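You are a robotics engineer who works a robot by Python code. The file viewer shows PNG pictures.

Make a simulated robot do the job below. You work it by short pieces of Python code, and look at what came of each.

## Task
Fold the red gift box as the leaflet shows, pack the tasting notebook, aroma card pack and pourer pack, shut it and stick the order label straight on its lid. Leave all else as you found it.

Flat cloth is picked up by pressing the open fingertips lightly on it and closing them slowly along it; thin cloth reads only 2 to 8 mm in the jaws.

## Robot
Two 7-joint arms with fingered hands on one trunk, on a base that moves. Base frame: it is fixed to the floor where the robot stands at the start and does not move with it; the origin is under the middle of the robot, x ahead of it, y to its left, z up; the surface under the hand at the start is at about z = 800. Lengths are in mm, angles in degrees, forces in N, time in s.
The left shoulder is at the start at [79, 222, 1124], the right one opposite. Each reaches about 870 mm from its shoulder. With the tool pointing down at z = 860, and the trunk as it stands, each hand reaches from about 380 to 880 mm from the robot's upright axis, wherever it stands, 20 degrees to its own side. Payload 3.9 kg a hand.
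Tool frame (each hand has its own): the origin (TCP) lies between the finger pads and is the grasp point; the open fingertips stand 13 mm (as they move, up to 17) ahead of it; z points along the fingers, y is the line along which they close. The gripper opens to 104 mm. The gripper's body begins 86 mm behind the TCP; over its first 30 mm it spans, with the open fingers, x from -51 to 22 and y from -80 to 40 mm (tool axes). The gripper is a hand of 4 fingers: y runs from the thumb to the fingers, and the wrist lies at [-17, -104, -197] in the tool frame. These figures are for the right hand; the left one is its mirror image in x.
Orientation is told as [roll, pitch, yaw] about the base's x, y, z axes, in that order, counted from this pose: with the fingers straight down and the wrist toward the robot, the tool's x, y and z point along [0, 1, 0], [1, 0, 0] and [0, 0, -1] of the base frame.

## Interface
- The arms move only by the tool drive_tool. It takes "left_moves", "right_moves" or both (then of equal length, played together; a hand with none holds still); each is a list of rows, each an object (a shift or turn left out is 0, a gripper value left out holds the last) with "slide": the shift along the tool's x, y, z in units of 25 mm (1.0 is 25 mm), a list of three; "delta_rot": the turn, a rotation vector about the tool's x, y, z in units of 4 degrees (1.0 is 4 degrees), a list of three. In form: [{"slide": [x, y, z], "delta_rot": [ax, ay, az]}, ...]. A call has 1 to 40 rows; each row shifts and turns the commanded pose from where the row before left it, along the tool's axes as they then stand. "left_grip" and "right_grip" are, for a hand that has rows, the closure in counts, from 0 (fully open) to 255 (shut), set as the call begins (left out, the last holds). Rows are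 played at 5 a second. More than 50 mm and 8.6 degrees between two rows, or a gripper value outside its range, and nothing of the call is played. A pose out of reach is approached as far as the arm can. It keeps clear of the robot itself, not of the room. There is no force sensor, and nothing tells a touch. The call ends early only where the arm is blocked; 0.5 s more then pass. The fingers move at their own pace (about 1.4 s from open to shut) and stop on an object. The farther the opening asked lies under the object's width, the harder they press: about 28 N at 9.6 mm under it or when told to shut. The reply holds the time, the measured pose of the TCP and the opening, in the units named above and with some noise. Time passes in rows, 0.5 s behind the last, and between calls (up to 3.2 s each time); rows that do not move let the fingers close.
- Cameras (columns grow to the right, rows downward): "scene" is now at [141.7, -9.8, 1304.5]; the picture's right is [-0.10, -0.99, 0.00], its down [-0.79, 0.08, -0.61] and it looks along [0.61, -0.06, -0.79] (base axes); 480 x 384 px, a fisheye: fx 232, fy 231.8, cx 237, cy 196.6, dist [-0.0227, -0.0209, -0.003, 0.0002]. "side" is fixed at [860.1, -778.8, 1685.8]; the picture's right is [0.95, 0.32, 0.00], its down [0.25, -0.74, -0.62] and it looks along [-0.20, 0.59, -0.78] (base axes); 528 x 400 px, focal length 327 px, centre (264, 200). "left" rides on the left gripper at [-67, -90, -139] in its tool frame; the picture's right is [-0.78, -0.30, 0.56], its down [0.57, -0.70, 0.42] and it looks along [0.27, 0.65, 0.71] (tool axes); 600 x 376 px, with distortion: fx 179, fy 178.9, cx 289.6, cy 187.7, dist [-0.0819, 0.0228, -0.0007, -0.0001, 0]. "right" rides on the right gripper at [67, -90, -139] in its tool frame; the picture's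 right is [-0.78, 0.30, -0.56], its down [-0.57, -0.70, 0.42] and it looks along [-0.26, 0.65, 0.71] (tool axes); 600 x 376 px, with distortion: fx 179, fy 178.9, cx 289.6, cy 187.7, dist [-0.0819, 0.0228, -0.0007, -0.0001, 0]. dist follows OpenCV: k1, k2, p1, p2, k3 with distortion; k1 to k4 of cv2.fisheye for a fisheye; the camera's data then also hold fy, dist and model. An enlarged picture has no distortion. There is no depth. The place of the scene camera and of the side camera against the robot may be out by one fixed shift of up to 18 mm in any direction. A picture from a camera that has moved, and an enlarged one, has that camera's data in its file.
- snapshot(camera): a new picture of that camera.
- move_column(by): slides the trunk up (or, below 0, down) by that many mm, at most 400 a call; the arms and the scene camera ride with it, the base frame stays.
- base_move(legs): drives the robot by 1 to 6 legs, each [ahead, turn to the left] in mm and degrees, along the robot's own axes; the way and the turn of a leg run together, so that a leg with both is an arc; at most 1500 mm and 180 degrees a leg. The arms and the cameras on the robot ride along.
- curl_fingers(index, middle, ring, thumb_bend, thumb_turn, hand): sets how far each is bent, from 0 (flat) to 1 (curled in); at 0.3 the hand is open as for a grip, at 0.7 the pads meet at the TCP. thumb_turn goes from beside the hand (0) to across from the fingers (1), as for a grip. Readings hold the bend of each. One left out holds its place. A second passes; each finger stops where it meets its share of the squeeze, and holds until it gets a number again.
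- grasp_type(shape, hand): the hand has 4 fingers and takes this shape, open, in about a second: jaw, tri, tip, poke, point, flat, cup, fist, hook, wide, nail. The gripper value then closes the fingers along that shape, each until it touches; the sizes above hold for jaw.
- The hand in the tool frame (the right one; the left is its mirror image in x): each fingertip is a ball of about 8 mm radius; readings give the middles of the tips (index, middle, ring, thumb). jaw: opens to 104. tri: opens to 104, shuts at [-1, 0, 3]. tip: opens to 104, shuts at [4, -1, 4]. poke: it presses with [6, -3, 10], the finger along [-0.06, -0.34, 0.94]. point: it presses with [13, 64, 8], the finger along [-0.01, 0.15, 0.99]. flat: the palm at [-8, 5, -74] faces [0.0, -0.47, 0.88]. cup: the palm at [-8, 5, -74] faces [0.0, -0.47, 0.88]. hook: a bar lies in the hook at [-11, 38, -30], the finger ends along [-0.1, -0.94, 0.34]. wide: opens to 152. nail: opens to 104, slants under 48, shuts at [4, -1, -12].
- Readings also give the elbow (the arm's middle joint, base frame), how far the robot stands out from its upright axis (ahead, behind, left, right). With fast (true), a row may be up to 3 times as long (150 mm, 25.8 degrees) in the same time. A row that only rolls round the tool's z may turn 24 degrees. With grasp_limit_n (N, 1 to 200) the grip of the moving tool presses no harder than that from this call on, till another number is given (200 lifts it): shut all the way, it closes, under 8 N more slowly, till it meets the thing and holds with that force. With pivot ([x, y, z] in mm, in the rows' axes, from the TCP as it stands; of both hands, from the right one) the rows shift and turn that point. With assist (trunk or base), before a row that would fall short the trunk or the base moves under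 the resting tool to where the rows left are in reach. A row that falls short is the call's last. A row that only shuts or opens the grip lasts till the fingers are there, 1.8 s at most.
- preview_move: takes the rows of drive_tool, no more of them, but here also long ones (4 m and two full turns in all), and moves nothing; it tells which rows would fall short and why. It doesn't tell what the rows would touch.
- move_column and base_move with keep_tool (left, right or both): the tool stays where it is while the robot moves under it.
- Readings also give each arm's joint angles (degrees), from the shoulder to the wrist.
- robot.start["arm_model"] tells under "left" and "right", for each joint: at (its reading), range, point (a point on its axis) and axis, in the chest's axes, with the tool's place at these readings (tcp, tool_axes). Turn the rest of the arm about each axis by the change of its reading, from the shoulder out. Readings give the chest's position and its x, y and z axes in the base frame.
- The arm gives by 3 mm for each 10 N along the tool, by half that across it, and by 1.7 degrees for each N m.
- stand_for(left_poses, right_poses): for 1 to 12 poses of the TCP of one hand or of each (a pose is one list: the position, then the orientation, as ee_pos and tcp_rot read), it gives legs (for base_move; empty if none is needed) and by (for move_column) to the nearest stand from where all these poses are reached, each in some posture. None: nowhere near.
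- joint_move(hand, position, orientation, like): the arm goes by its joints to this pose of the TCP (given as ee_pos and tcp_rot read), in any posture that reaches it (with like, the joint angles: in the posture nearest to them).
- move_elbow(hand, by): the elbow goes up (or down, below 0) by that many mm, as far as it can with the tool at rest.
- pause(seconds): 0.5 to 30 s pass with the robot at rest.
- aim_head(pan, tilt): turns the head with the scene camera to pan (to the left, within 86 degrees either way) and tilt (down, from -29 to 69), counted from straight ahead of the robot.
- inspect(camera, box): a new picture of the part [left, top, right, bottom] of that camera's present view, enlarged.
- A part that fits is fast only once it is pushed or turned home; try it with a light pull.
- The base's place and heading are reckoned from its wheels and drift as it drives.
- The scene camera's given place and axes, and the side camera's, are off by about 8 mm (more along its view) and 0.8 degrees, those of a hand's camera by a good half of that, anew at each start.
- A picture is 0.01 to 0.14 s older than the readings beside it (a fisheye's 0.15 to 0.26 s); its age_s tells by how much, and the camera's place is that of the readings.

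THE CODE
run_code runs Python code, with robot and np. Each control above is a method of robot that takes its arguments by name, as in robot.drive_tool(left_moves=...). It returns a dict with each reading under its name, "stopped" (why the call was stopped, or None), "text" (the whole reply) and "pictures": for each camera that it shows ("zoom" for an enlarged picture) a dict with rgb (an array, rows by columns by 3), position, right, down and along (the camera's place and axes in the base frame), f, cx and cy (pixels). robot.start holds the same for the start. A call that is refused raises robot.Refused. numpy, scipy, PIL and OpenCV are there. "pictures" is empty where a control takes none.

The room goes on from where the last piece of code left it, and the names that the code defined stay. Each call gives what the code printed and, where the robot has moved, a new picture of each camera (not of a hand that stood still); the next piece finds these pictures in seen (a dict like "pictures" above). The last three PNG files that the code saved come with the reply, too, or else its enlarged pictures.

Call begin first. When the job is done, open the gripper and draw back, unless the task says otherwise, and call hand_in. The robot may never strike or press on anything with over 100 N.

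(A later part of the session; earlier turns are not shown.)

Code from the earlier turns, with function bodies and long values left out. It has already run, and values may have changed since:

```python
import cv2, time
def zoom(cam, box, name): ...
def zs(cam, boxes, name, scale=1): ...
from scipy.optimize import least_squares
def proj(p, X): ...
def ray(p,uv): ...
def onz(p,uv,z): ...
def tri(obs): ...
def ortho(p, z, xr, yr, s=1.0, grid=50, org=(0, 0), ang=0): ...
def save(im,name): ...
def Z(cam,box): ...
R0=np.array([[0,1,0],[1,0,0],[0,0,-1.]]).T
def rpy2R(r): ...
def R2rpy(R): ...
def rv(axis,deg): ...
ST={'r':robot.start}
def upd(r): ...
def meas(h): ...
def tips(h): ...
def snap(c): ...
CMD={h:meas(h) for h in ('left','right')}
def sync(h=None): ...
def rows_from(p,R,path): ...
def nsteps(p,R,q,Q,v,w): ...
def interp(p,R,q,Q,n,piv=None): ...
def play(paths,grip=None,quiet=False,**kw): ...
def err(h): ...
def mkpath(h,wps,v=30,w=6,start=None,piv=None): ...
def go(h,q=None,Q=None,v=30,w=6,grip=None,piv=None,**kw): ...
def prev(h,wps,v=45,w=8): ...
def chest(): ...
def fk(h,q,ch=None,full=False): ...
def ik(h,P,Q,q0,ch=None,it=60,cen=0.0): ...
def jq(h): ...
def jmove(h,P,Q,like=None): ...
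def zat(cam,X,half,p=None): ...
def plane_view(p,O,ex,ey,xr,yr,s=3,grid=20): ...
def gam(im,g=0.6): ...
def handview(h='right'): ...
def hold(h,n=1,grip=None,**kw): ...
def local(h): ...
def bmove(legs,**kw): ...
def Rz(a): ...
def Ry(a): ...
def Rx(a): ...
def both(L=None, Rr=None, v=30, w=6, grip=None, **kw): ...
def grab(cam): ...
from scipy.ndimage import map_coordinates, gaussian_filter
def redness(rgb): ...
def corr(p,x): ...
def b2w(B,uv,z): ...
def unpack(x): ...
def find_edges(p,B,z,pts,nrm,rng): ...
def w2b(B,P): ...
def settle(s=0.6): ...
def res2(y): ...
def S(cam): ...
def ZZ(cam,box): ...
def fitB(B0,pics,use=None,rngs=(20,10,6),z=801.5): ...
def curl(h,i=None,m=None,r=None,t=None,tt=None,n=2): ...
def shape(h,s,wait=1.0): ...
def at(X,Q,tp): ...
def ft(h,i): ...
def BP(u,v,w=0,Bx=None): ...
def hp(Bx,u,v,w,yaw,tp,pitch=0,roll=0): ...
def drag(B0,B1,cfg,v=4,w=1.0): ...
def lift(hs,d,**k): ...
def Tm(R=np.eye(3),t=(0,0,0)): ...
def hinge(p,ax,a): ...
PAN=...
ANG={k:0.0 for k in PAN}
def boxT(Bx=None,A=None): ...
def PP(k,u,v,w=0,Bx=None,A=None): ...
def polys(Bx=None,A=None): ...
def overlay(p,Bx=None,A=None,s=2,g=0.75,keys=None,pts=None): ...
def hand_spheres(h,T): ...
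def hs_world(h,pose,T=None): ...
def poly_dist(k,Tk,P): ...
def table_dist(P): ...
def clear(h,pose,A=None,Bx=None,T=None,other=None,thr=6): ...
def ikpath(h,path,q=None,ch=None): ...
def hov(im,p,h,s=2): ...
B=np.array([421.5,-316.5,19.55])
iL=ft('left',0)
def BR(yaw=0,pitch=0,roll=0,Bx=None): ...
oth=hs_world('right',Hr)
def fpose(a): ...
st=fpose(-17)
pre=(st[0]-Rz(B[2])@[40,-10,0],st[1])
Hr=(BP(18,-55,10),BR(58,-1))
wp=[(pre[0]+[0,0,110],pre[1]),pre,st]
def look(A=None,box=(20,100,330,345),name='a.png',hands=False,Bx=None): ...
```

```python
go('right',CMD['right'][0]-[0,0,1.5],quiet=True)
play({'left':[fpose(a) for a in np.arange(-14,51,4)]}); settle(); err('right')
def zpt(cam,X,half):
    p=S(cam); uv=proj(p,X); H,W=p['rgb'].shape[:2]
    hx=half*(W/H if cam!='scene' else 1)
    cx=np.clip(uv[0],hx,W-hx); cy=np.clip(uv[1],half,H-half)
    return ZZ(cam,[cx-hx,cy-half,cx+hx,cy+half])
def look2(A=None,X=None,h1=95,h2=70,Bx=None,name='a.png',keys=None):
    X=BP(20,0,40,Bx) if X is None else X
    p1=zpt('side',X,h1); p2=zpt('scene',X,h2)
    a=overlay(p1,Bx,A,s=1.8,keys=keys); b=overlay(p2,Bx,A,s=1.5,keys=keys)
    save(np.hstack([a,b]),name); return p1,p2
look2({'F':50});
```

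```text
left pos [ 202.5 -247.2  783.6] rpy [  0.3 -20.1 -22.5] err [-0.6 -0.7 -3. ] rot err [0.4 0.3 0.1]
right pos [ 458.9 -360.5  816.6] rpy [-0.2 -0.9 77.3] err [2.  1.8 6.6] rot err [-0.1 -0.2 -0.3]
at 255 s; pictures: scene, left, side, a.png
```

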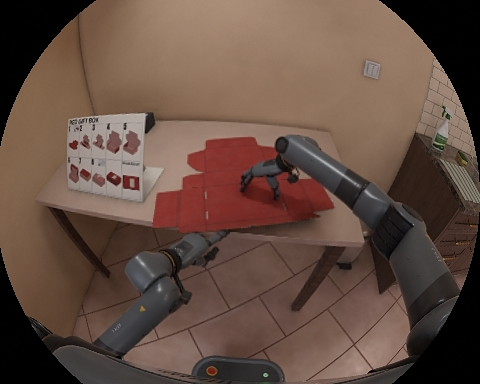

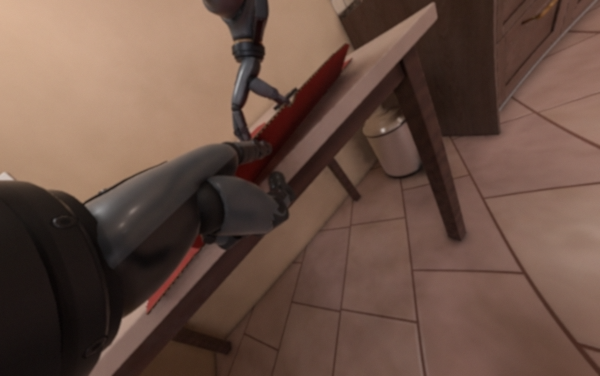

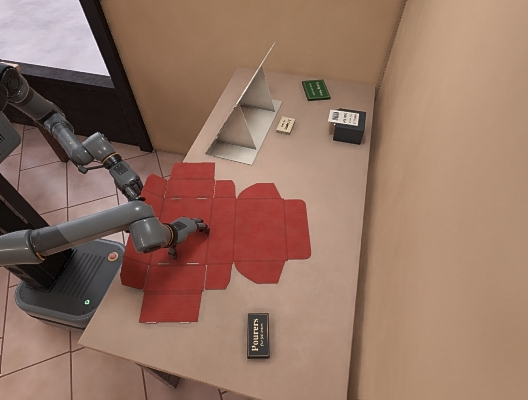

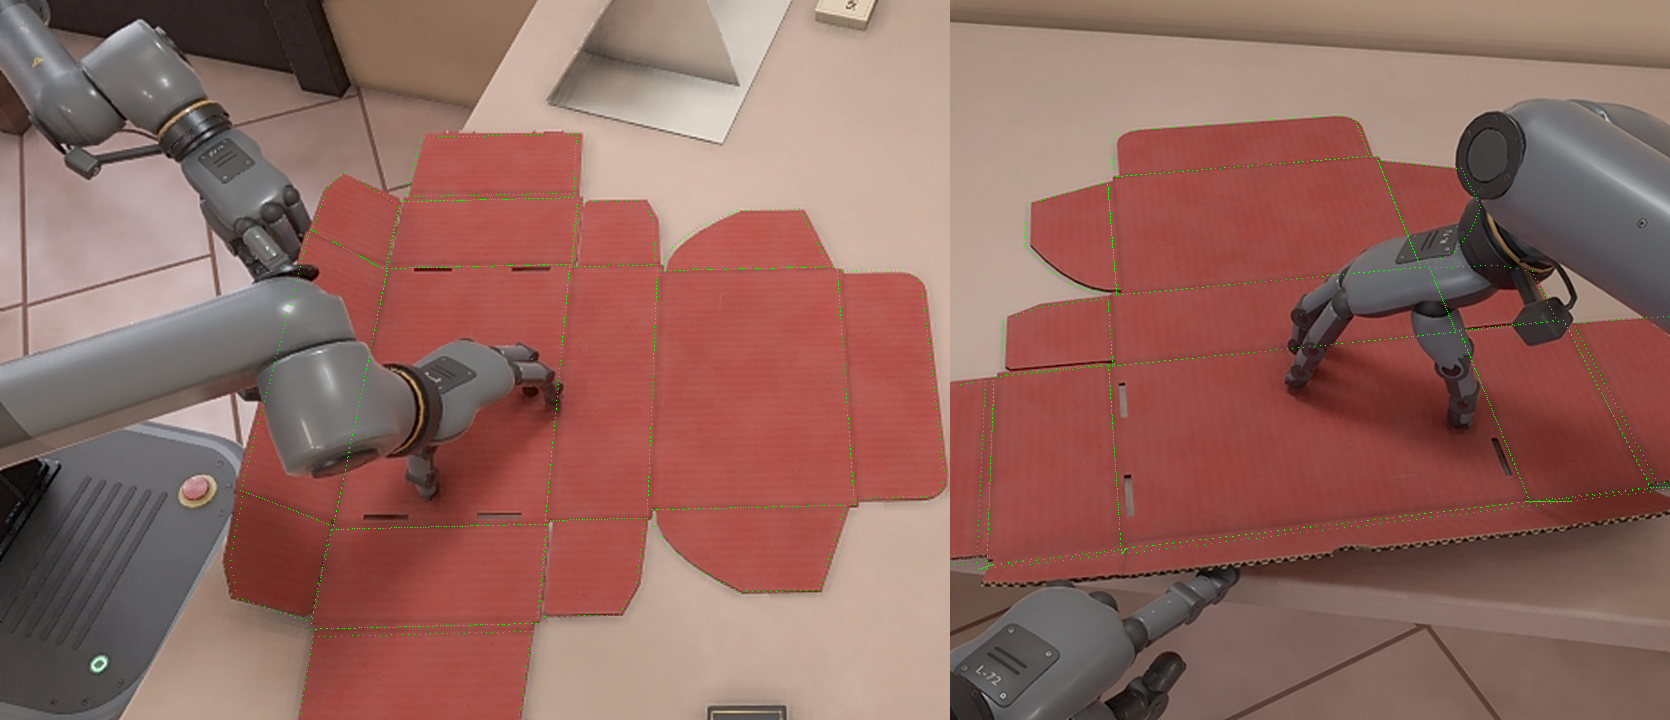

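```python
play({'left':[fpose(a) for a in np.arange(54,95,4)]}); settle(); err('right'); print(tips('right'),ft('left',0))
look2({'F':90},name='a.png')
play({'left':[fpose(a) for a in np.arange(90,20,-7)]}); settle(1.0); err('right')
look2({'F':60},name='b.png');
```

```text
left pos [ 234.9 -227.6  823.9] rpy [ -0.1  -9.  -22.6] err [-0.6  0.5 -2.2] rot err [ 0.   0.3 -0.2]
right pos [ 459.5 -361.3  813.9] rpy [-0.3 -1.2 77.3] err [2.6 1.  3.9] rot err [ 0.1 -0.3 -0.3]
[[ 461.4 -301.6  813.2]
 [ 483.6 -304.7  812.5]
 [ 506.8 -310.2  815.6]
 [ 446.  -414.8  811.7]] [-15.1  86.7 -15. ]
left pos [ 198.6 -253.9  753.8] rpy [  0.1 -26.  -22.4] err [ 1.8 -0.7 -2. ] rot err [0.2 0.2 0.1]
right pos [ 457.9 -361.2  814.4] rpy [-0.3 -1.2 77.3] err [1.  1.1 4.4] rot err [ 0.1 -0.3 -0.3]
at 271 s; pictures: scene, left, side, a.png, b.png
```

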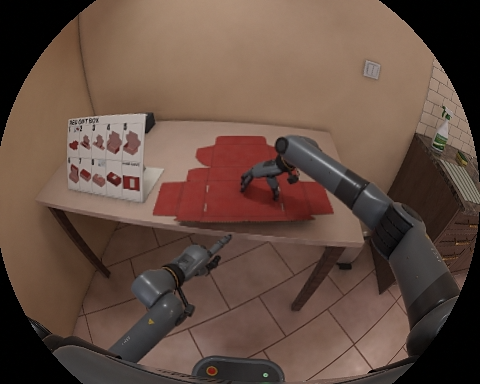

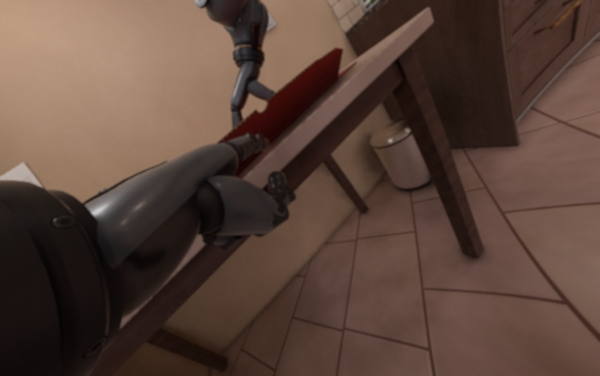

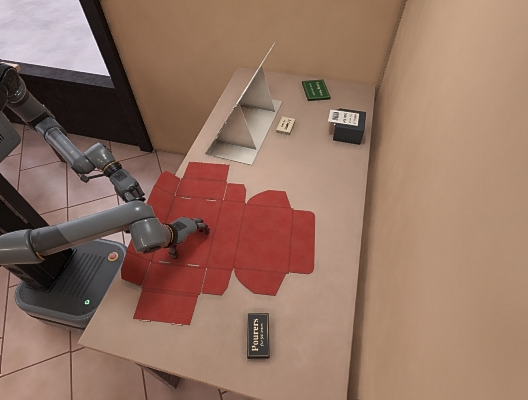

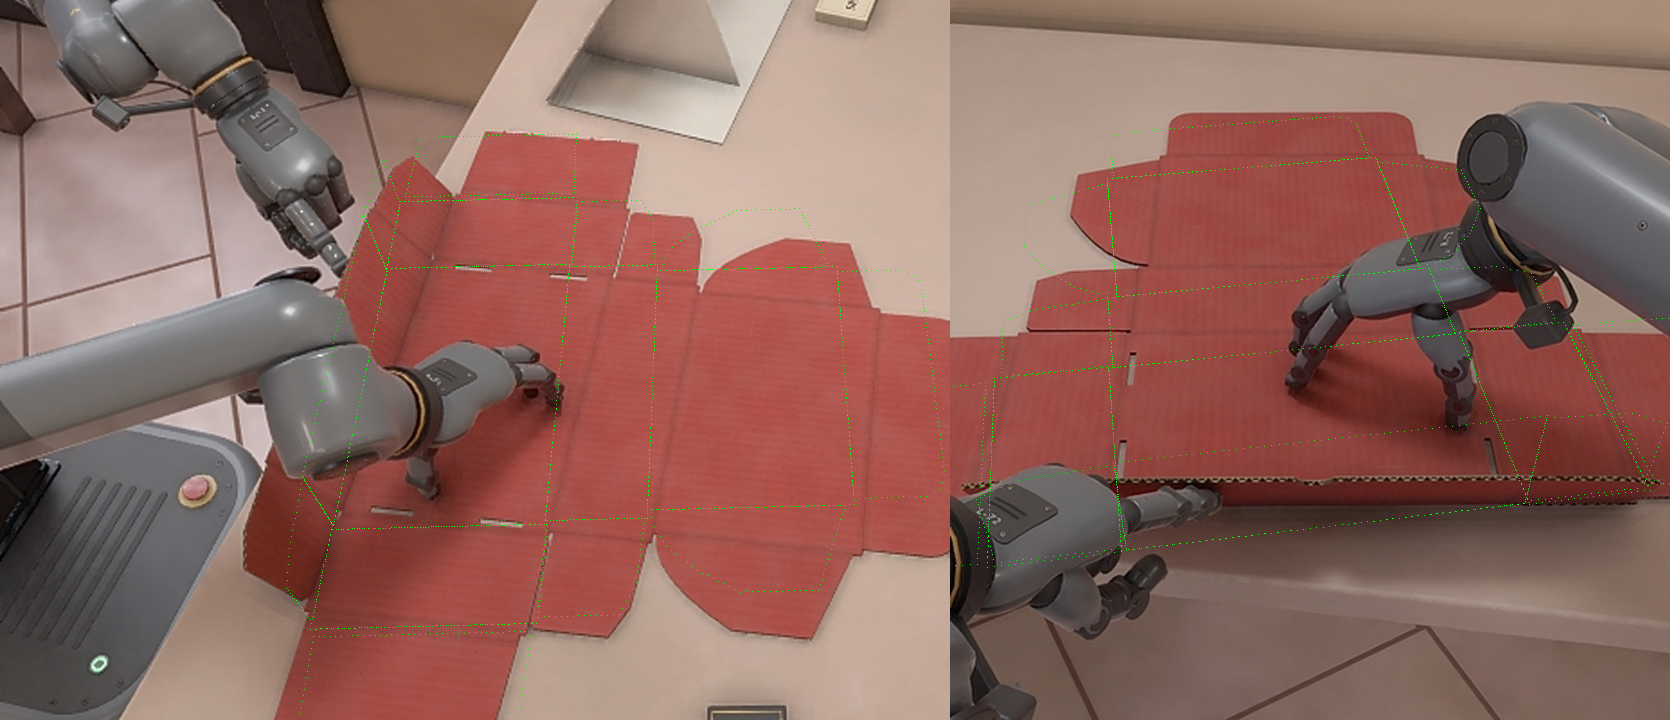

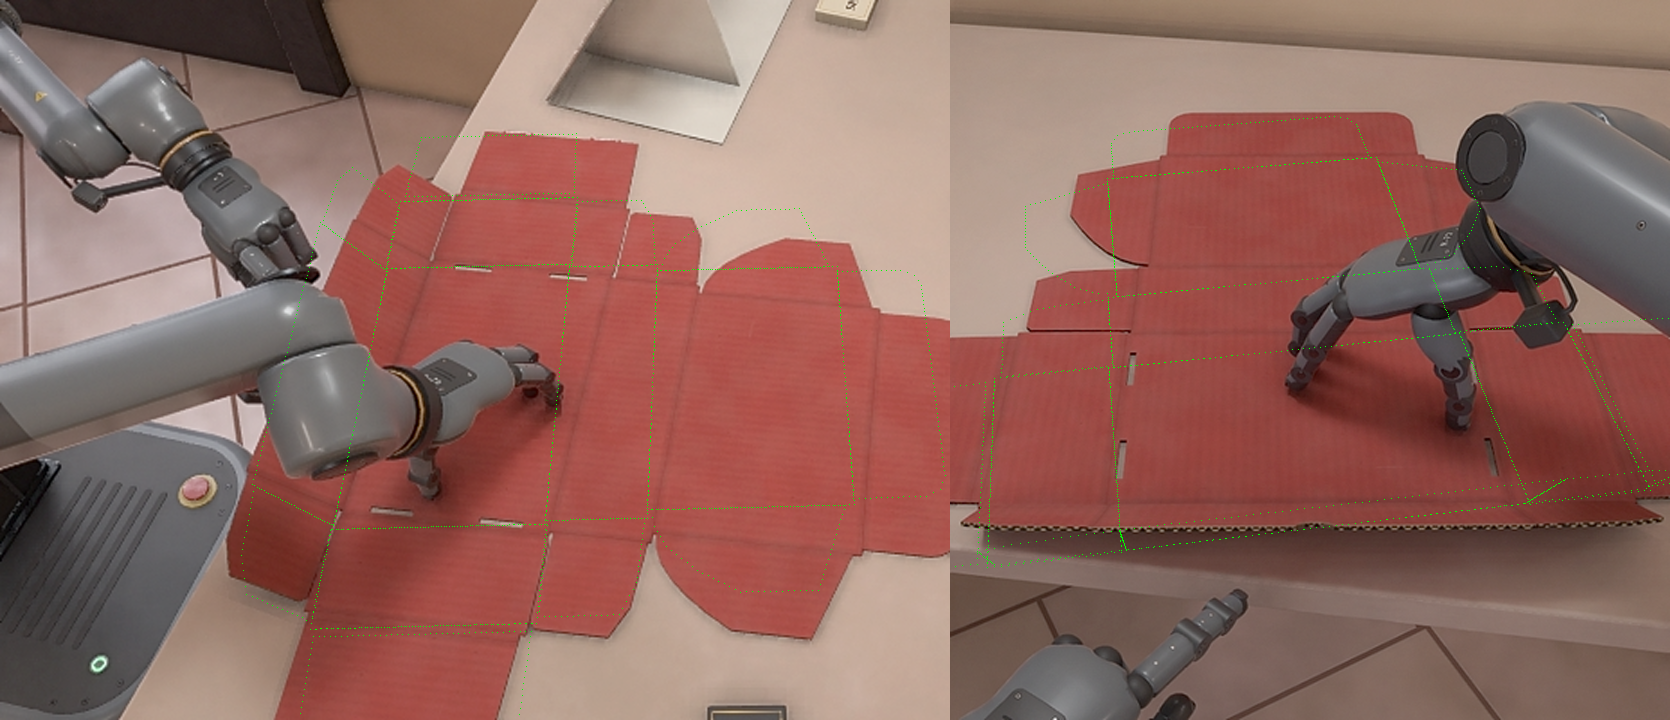

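```python
from scipy.ndimage import distance_transform_edt as edt, binary_dilation, binary_opening, binary_closing
def masks(p):
    f=cv2.GaussianBlur(p['rgb'],(0,0),0.6).astype(float); r,g,b=f[...,0],f[...,1],f[...,2]
    red=((r-g)/(r+g+12)>0.29)&(r>35)
    red=binary_opening(binary_closing(red,iterations=2),iterations=1)
    bg=(~red)&(r>70)&((r-b)/(r+b+1)>0.07)
    unk=binary_opening((~red)&(~bg),iterations=2)
    sd=np.where(red,0.5-edt(red),edt(~red)-0.5)
    return red,unk,sd
EP=[]
for k in PAN:
    poly=np.array(PAN[k][3],float)
    for a,b in zip(poly,np.roll(poly,-1,0)):
        n=int(np.linalg.norm(b-a)/7)
        for s in (np.arange(n)+0.5)/max(n,1): EP.append((k,np.r_[a+(b-a)*s,-0.7,1],np.r_[(b-a)/np.linalg.norm(b-a),0,0]))
EK=np.array([e[0] for e in EP]); EX=np.array([e[1] for e in EP]); ED=np.array([e[2] for e in EP])
def epts(Bx,A,dirs=False):
    T=boxT(Bx,A); X=np.zeros((len(EP),3)); D=X.copy()
    for k in T:
        m=EK==k; X[m]=(EX[m]@T[k].T)[:,:3]; D[m]=(ED[m]@T[k].T)[:,:3]
    return (X,D) if dirs else X
def fit(pics,keys,pose=True,B0=None,A0=None,its=(25,12,6,4),commit=True):
    global B
    Bx=np.array(B if B0 is None else B0,float); A=dict(ANG); A.update(A0 or {}); MS=[masks(p) for p in pics]
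    Ai=dict(A); Bi=Bx.copy()
    def un(x): 
        a=dict(A); a.update(dict(zip(keys,x[3:]))); return (x[:3] if pose else Bi),a
    x=np.r_[Bx,[A[k] for k in keys]]
    for lim in its:
        Bx,a=un(x); X,D=epts(Bx,a,True); sel=[]
        for p,(red,unk,sd) in zip(pics,MS):
            H,W=red.shape; m=np.zeros((H,W),np.uint8)
            for k,P in polys(Bx,a).items():
                Pd=np.vstack([u+(v-u)*np.linspace(0,1,8)[:-1,None] for u,v in zip(P,np.roll(P,-1,0))])
                if (((Pd-p['position'])@p['along'])<20).any(): continue
                cv2.fillPoly(m,[np.round(np.clip(proj(p,Pd),-3000,3000)*8).astype(np.int32)],1,shift=3)
            m=binary_closing(m>0,iterations=2); din=edt(m); uv=proj(p,X); ok=(uv[:,0]>4)&(uv[:,0]<W-5)&(uv[:,1]>4)&(uv[:,1]<H-5)
            ii=np.clip(np.round(uv).astype(int),0,[W-1,H-1]); sc=np.linalg.norm(X-p['position'],axis=1)/p['f']
            du=edt(~unk)
            s_=sd[ii[:,1],ii[:,0]]
            ok&=(din[ii[:,1],ii[:,0]]<2.1)&(du[ii[:,1],ii[:,0]]>np.abs(s_)+3)&(np.abs(s_)*sc<lim)
            sel.append((np.where(ok)[0],sc[ok]))
        def f(x):
            X=epts(*un(x)); R=[]
            for p,(red,unk,sd),(i,sc) in zip(pics,MS,sel):
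                uv=proj(p,X[i]); R.append(map_coordinates(sd,[uv[:,1],uv[:,0]],order=1,mode='nearest')*sc)
            return np.r_[np.concatenate(R),(x[3:]-[Ai[k] for k in keys])*0.03,(x[:3]-Bi)*0.03]
        r=least_squares(f,x,loss='soft_l1',f_scale=1.0,diff_step=None,x_scale=1.0,max_nfev=15,jac=lambda x:np.stack([(f(x+e*0.4)-f(x-e*0.4))/0.8 for e in np.eye(len(x))],1)); x=r.x
    Bx,a=un(x); sg=np.sqrt(np.diag(np.linalg.inv(r.jac.T@r.jac)))
    print('B',np.round(Bx,1).tolist(),{k:(round(float(a[k]),1),round(float(s),1)) for k,s in zip(keys,sg[3:])},'n',[len(s[0]) for s in sel],'med %.2f'%np.median(np.abs(r.fun)))
    if commit: B=np.array(Bx); ANG.update(a)
    return Bx,a
def views(X=None,h1=100,h2=75,hands=('left','right')):
    X=BP(60,0,40) if X is None else X
    return [zpt('side',X,h1),zpt('scene',X,h2)]+[S(h) for h in hands]
def show(V,name='a.png',A=None,Bx=None,ov=True):
    f=(lambda p,s:overlay(p,Bx,A,s=s)) if ov else (lambda p,s:overlay(p,Bx,A,s=s,keys=[]))
    top=np.hstack([f(V[0],1.8),f(V[1],1.5)])
    if len(V)>2:
        bot=np.hstack([f(p,1.39) for p in V[2:]]); bot=np.pad(bot,((0,0),(0,max(0,top.shape[1]-bot.shape[1])),(0,0)))[:,:top.shape[1]]
        top=np.vstack([top,bot])
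    save(top,name)
V=views(); t0=time.time()
fit(V[:2],['F'],B0=[438,-320,12],A0={'F':45}); print(time.time()-t0); show(V)
```

```text
B [441.4, -310.6, 11.6] {'F': (41.7, 0.3)} n [250, 150] med 0.88
0.5782766342163086
at 276 s; pictures: a.png
```

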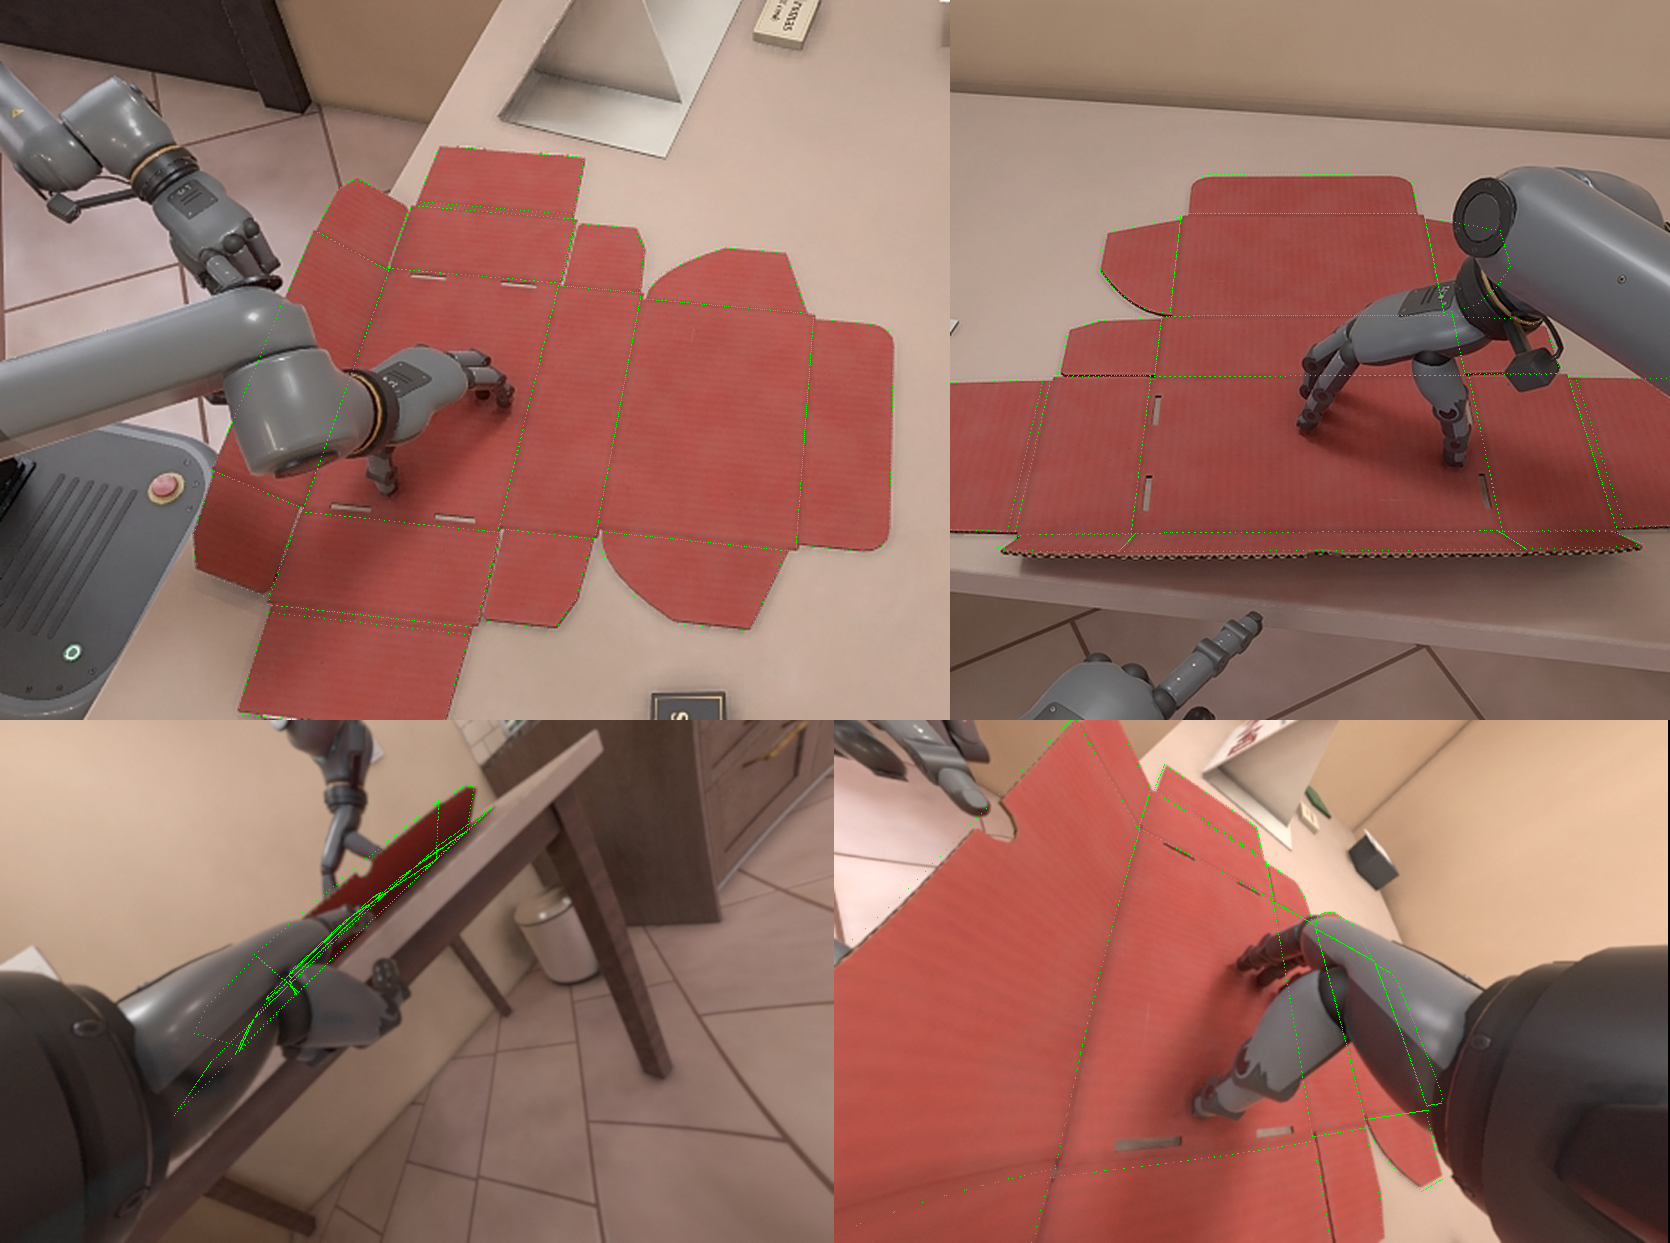

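```python
lift(['right'],50); shape('right','flat'); mR=ft('right',1)
def holdpose(u,v,yaw,press,tp,pitch=15,roll=0):
    Q=BR(yaw,pitch,roll); return at(BP(u,v,8.5-press),Q,tp),Q
Hr=holdpose(22,15,70,9,mR); oth=hs_world('right',Hr)
curl('left',i=0); iL=ft('left',0)
def fpose(a):
    Q=BR(-28,np.interp(a,[30,90,130],[-33,-25,-5]))
    return at(PP('F',-148,30,-10.5,A={'F':a}),Q,iL),Q
for a in (30,60,90,120,130): print(a,clear('left',fpose(a),{'F':max(a,42)},other=oth), clear('right',Hr,{'F':max(a,42)}))
prev('left',[fpose(a) for a in range(30,131,10)]); prev('right',[Hr])
go('right',Hr[0]+[0,0,50],Hr[1]); go('right',Hr[0]+[0,0,14],v=15,quiet=True); go('right',Hr[0],v=4); settle(); print(tips('right'))
go('left',*fpose(30))
play({'left':[fpose(a) for a in np.arange(34,103,4)]}); settle(); err('right'); print(ft('left',0))
V=views(); fit(V[:2],['F'],A0={'F':95}); show(V)
```

```text
right flat [0.0, 0.0, 0.0, 0.7, 0.0] [[16.1, 95.3, -23.2], [-10.9, 105.9, -20.3], [-39.0, 96.8, -22.3], [41.0, 56.1, -47.6]]
left [0.0, 1.0, 1.0, 1.0, 0.87] [[-17.2, 96.2, -25.2], [11.4, -7.1, -55.7], [30.3, -10.0, -60.3], [-17.8, 30.0, -26.7]]
30 [] ['base:middle3 -8', 'table:middle3 -7']
60 ['F:index3 1'] ['base:middle3 -8', 'table:middle3 -7']
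90 ['F:index3 1'] ['base:middle3 -8', 'table:middle3 -7']
120 ['F:index3 1'] ['base:middle3 -8', 'F:thumb1 -12', 'table:middle3 -7']
130 ['F:index3 1', 'OTHER:index3/thumb2 24'] ['base:middle3 -8', 'F:thumb2 -10', 'table:middle3 -7']
every row is in reach
left fingertips at the last pose, as now bent (base frame): [[388.0, -291.0, 856.0], [295.0, -234.0, 878.0], [297.0, -215.0, 882.0], [324.0, -274.0, 851.0]]
every row is in reach
right fingertips at the last pose, as now bent (base frame): [[431.0, -295.0, 806.0], [460.0, -291.0, 799.0], [487.0, -303.0, 804.0], [403.0, -324.0, 838.0]]
right pos [ 431.9 -394.8  858.2] rpy [-0.1 14.8 81.6] err [-1.6  1.5 -0.6] rot err [ 0.2 -0.1  0. ]
right pos [ 434.5 -394.9  812.5] rpy [-0.2 13.6 81.8] err [1.  1.4 3.7] rot err [ 1.4 -0.4  0.2]
[[ 431.5 -293.9  814. ]
 [ 461.  -288.7  808. ]
 [ 486.7 -301.9  812.6]
 [ 402.5 -323.9  846.1]]
left pos [ 236.1 -273.9  752.6] rpy [ -0.3 -32.9 -16.1] err [1.7 1.  1.2] rot err [-0.2  0.2  0.1]
left pos [ 281.  -258.2  810.5] rpy [  0.3 -19.1 -16.8] err [-1.7 -0.8 -1.6] rot err [ 0.2 -0.2 -0.3]
right pos [ 434.9 -392.4  813.9] rpy [-0.4 13.2 81.3] err [1.4 3.9 5.1] rot err [ 1.7 -0.7 -0.2]
[-16.1  95.1 -22.5]
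B [443.2, -310.0, 11.4] {'F': (102.5, 0.2)} n [278, 170] med 1.05
at 294 s; pictures: scene, right, left, side, a.png
```

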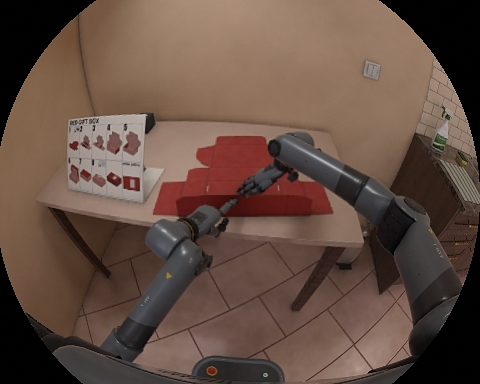

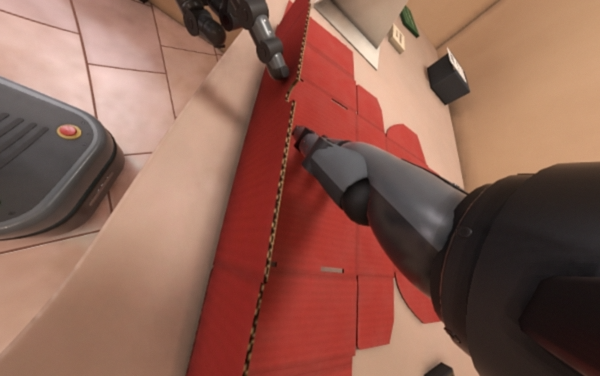

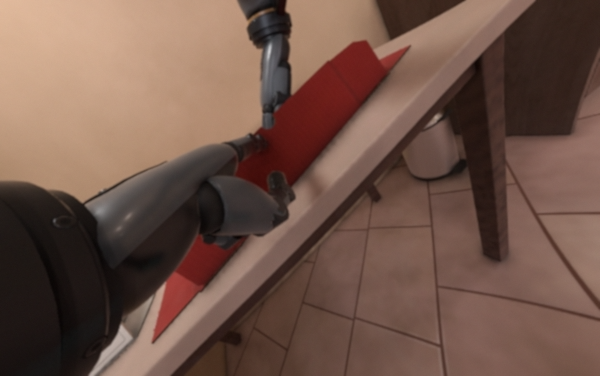

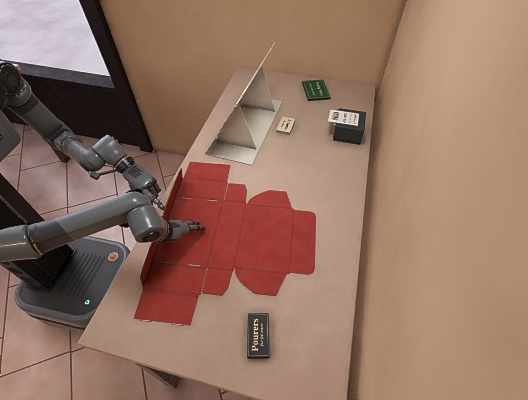

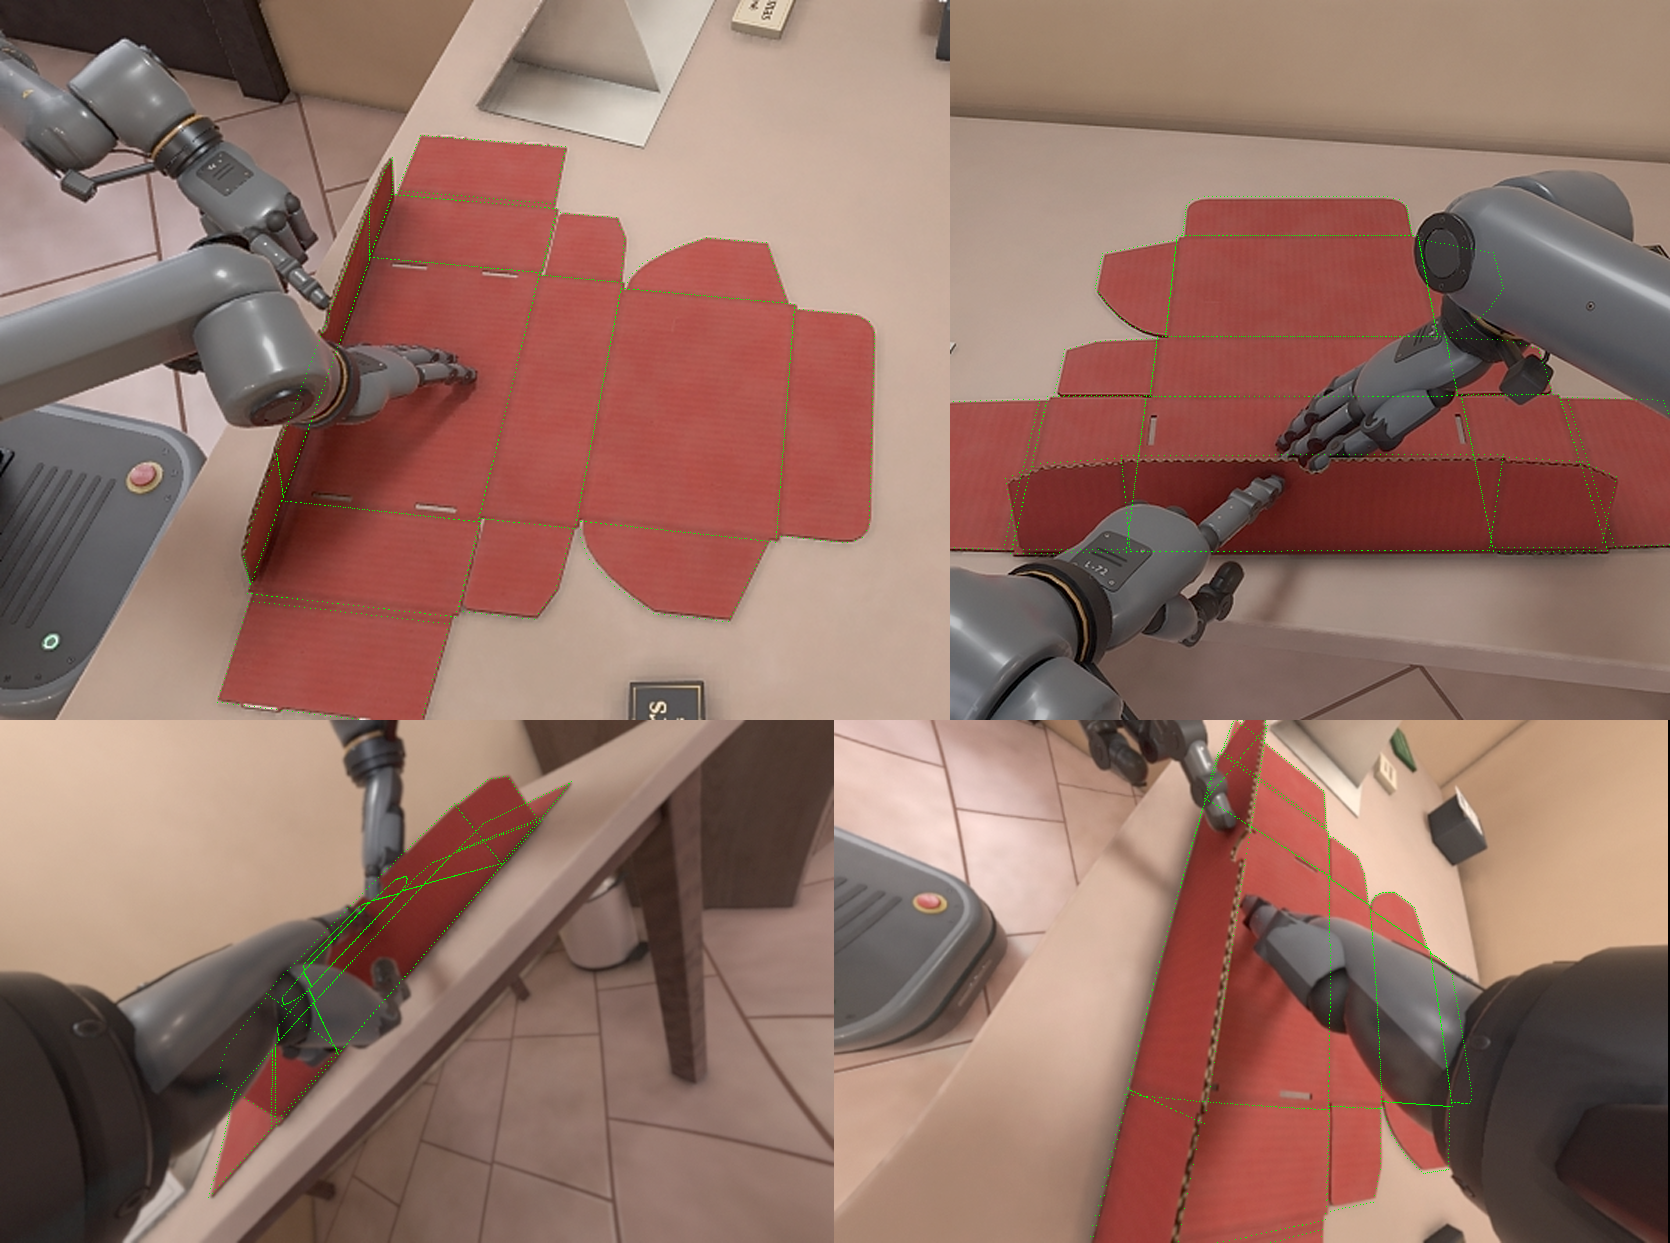

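```python
play({'left':[fpose(a) for a in np.arange(98,45,-6)]},quiet=True); settle(1.0)
V=views(hands=()); fit(V,['F'],A0={'F':75})
settle(6.0)
V=views(hands=()); fit(V,['F']); show(V)
```

```text
B [443.5, -310.0, 11.4] {'F': (67.8, 0.2)} n [271, 120] med 0.86
B [443.5, -310.0, 11.5] {'F': (67.9, 0.3)} n [272, 119] med 0.85
at 303 s; pictures: scene, left, side, a.png
```

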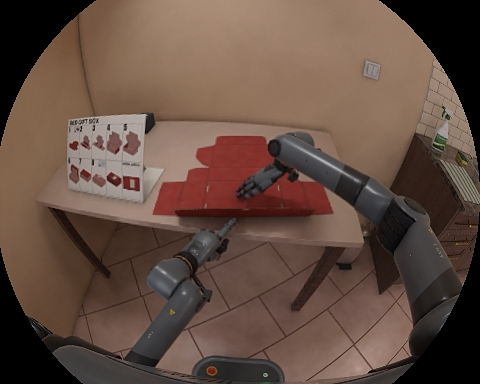

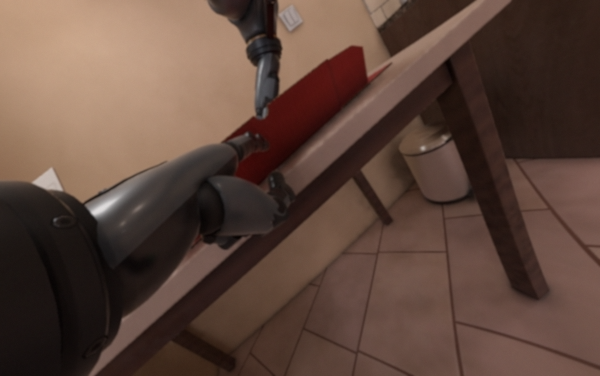

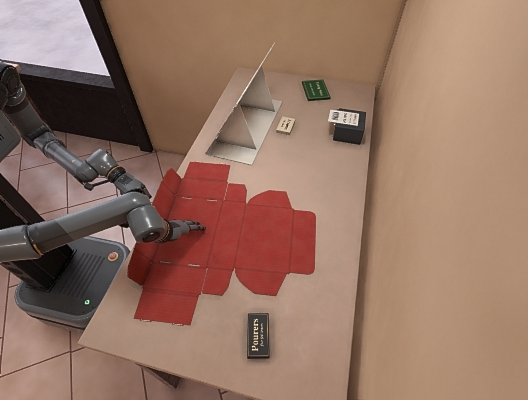

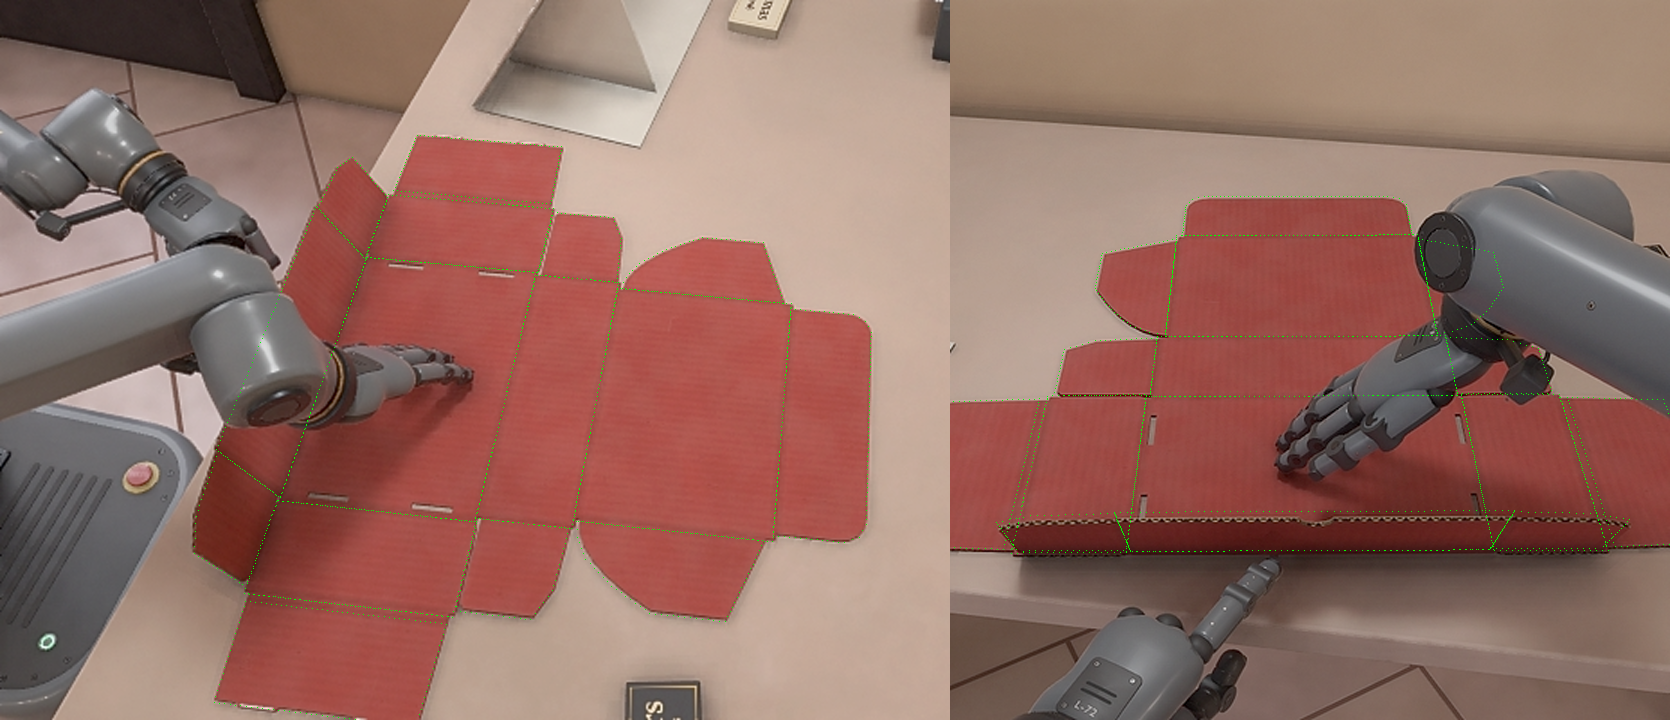

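```python
lift(['right'],25,v=8)
Hr=holdpose(48,15,78,9,mR); oth=hs_world('right',Hr)
for a in (120,128): print(a,clear('left',fpose(a),{'F':max(a,42)},other=oth), clear('right',Hr,{'F':max(a,42)}))
go('right',Hr[0]+[0,0,20],Hr[1],quiet=True); go('right',Hr[0],v=4); settle()
play({'left':[fpose(a) for a in np.arange(54,123,4)]}); settle(); err('right'); print(ft('left',0))
V=views(hands=()); fit(V,['F'],A0={'F':120})
play({'left':[fpose(a) for a in np.arange(118,60,-6)]},quiet=True); settle(1.0)
V=views(hands=()); fit(V,['F'],A0={'F':86}); show(V)
```

```text
120 ['F:index3 -1'] ['base:middle3 -7', 'K:ring3 2', 'table:middle3 -8']
128 ['F:index3 -1'] ['base:middle3 -7', 'K:ring3 2', 'table:middle3 -8']
right pos [ 464.6 -393.7  814.8] rpy [ 0.1 14.1 87.5] err [-11.1  -0.5   6. ] rot err [ 0.9  0.1 -2. ]
left pos [ 298.5 -248.5  822. ] rpy [  0.2  -9.2 -16.7] err [-0.3  1.1 -0.2] rot err [ 0.1 -0.2 -0.1]
right pos [ 467.  -392.5  815.1] rpy [ 0.  13.8 87.2] err [-8.7  0.7  6.3] rot err [ 1.2 -0.  -2.3]
[-16.4  93.3 -20.7]
B [448.5, -311.6, 10.5] {'F': (123.5, 1.7)} n [301, 187] med 0.99
B [448.6, -311.7, 10.6] {'F': (83.6, 0.2)} n [268, 129] med 0.85
at 316 s; pictures: scene, right, left, side, a.png
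```

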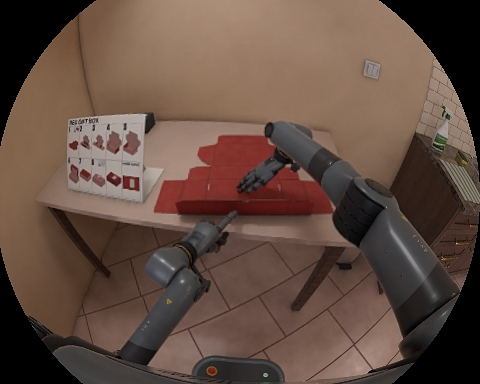

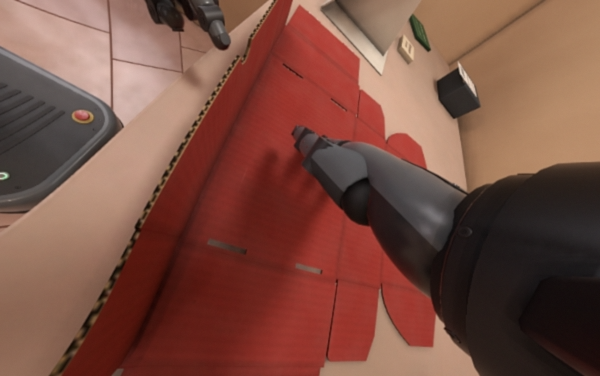

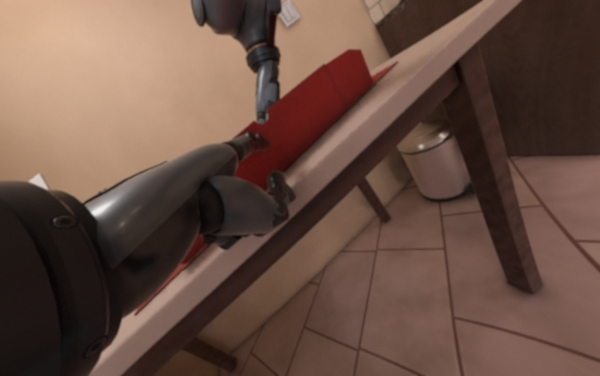

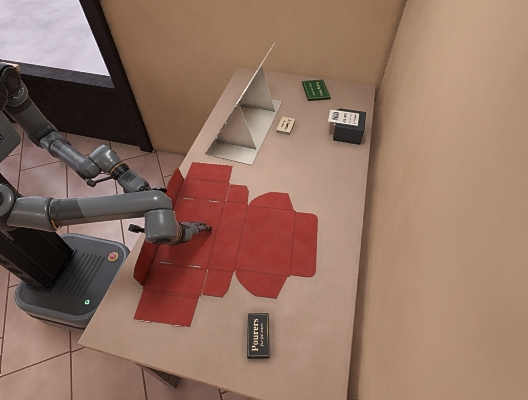

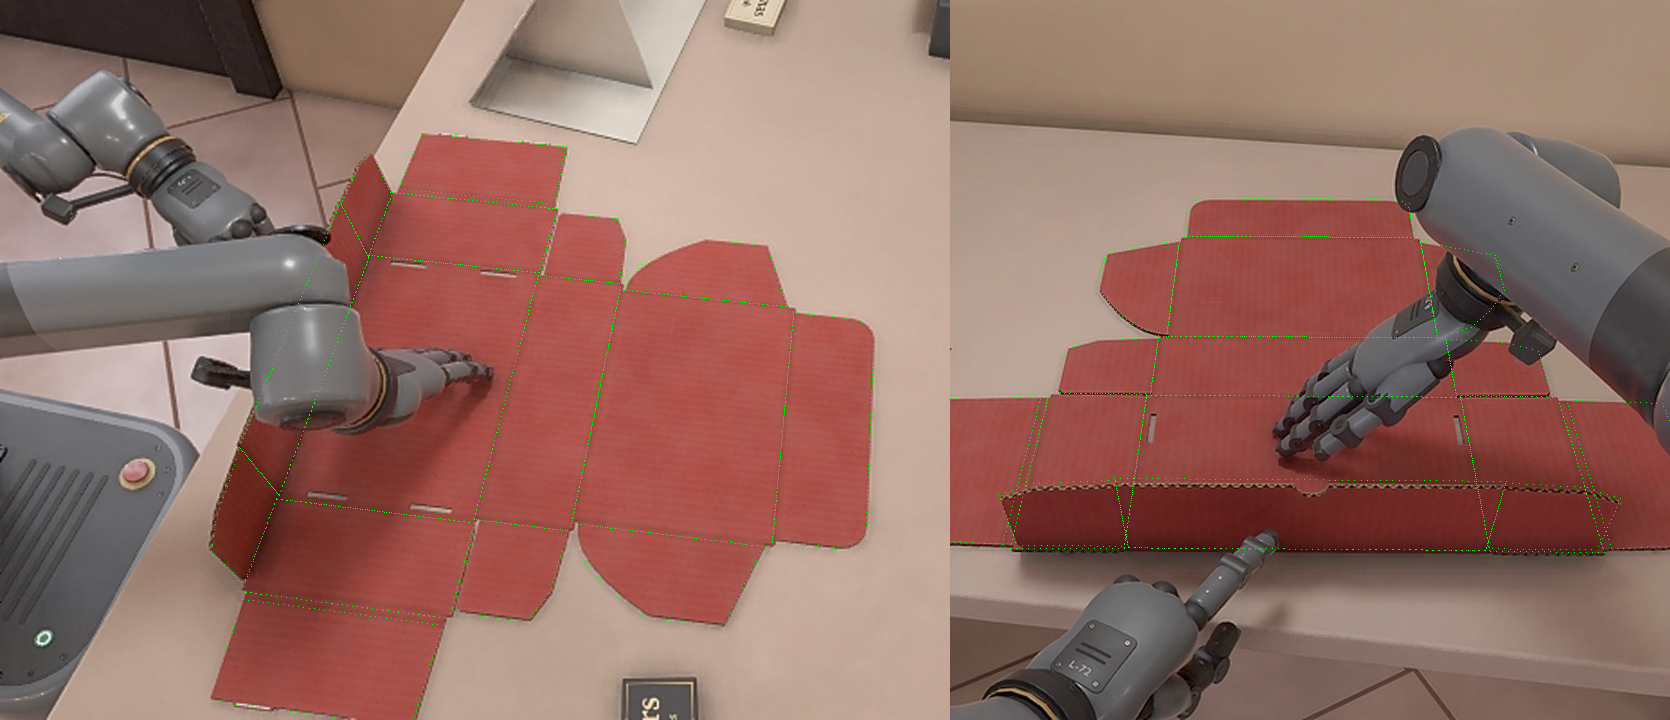

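```python
lift(['right'],30,v=8); 
play({'left':mkpath('left',[(CMD['left'][0]+[-30,10,0],None)])},quiet=True)
def L2W(p,yaw=0,pitch=0,roll=0):
    x,y,a=ST['r']['robot x, y, heading']; return Rz(a)@np.array(p,float)+[x,y,0],Rz(a+yaw)@Ry(pitch)@Rx(roll)@R0
lift(['left','right'],150,v=30)
def home(z=1090,x=470): both(L2W([x,200,z],-15),L2W([x,-200,z],15))
home()
upd(robot.grasp_type(shape='jaw',hand='left')); upd(robot.grasp_type(shape='jaw',hand='right'))
print(jq('left'),jq('right'))
X=np.array([757,-548,810.])
p1=zpt('side',X,36); p2=zpt('scene',X,30)
save(np.hstack([cv2.resize(gam(p1['rgb']),None,fx=1.8,fy=1.8),cv2.resize(gam(p2['rgb']),None,fx=1.5,fy=1.5)]),'a.png')
```

```text
left pos [ 232.3 -248.9  942.6] rpy [ -0.3 -26.9 -16.9] err [  18.4  -83.2 -147.4] rot err [ -6.4 -26.2  -7.6]
right pos [ 444.8 -407.6 1001.8] rpy [-0.6 14.1 81.7] err [190.5 156.1 -88.2] rot err [-11.9   8.8  60.7]
[-11.3  -7.2 -20.5 143.8   1.6 -72.9 -12.4] [ 81.4  34.3 -55.3  63.9  92.3 -83.1 -32.3]
at 325 s; pictures: scene, right, left, side, a.png
```

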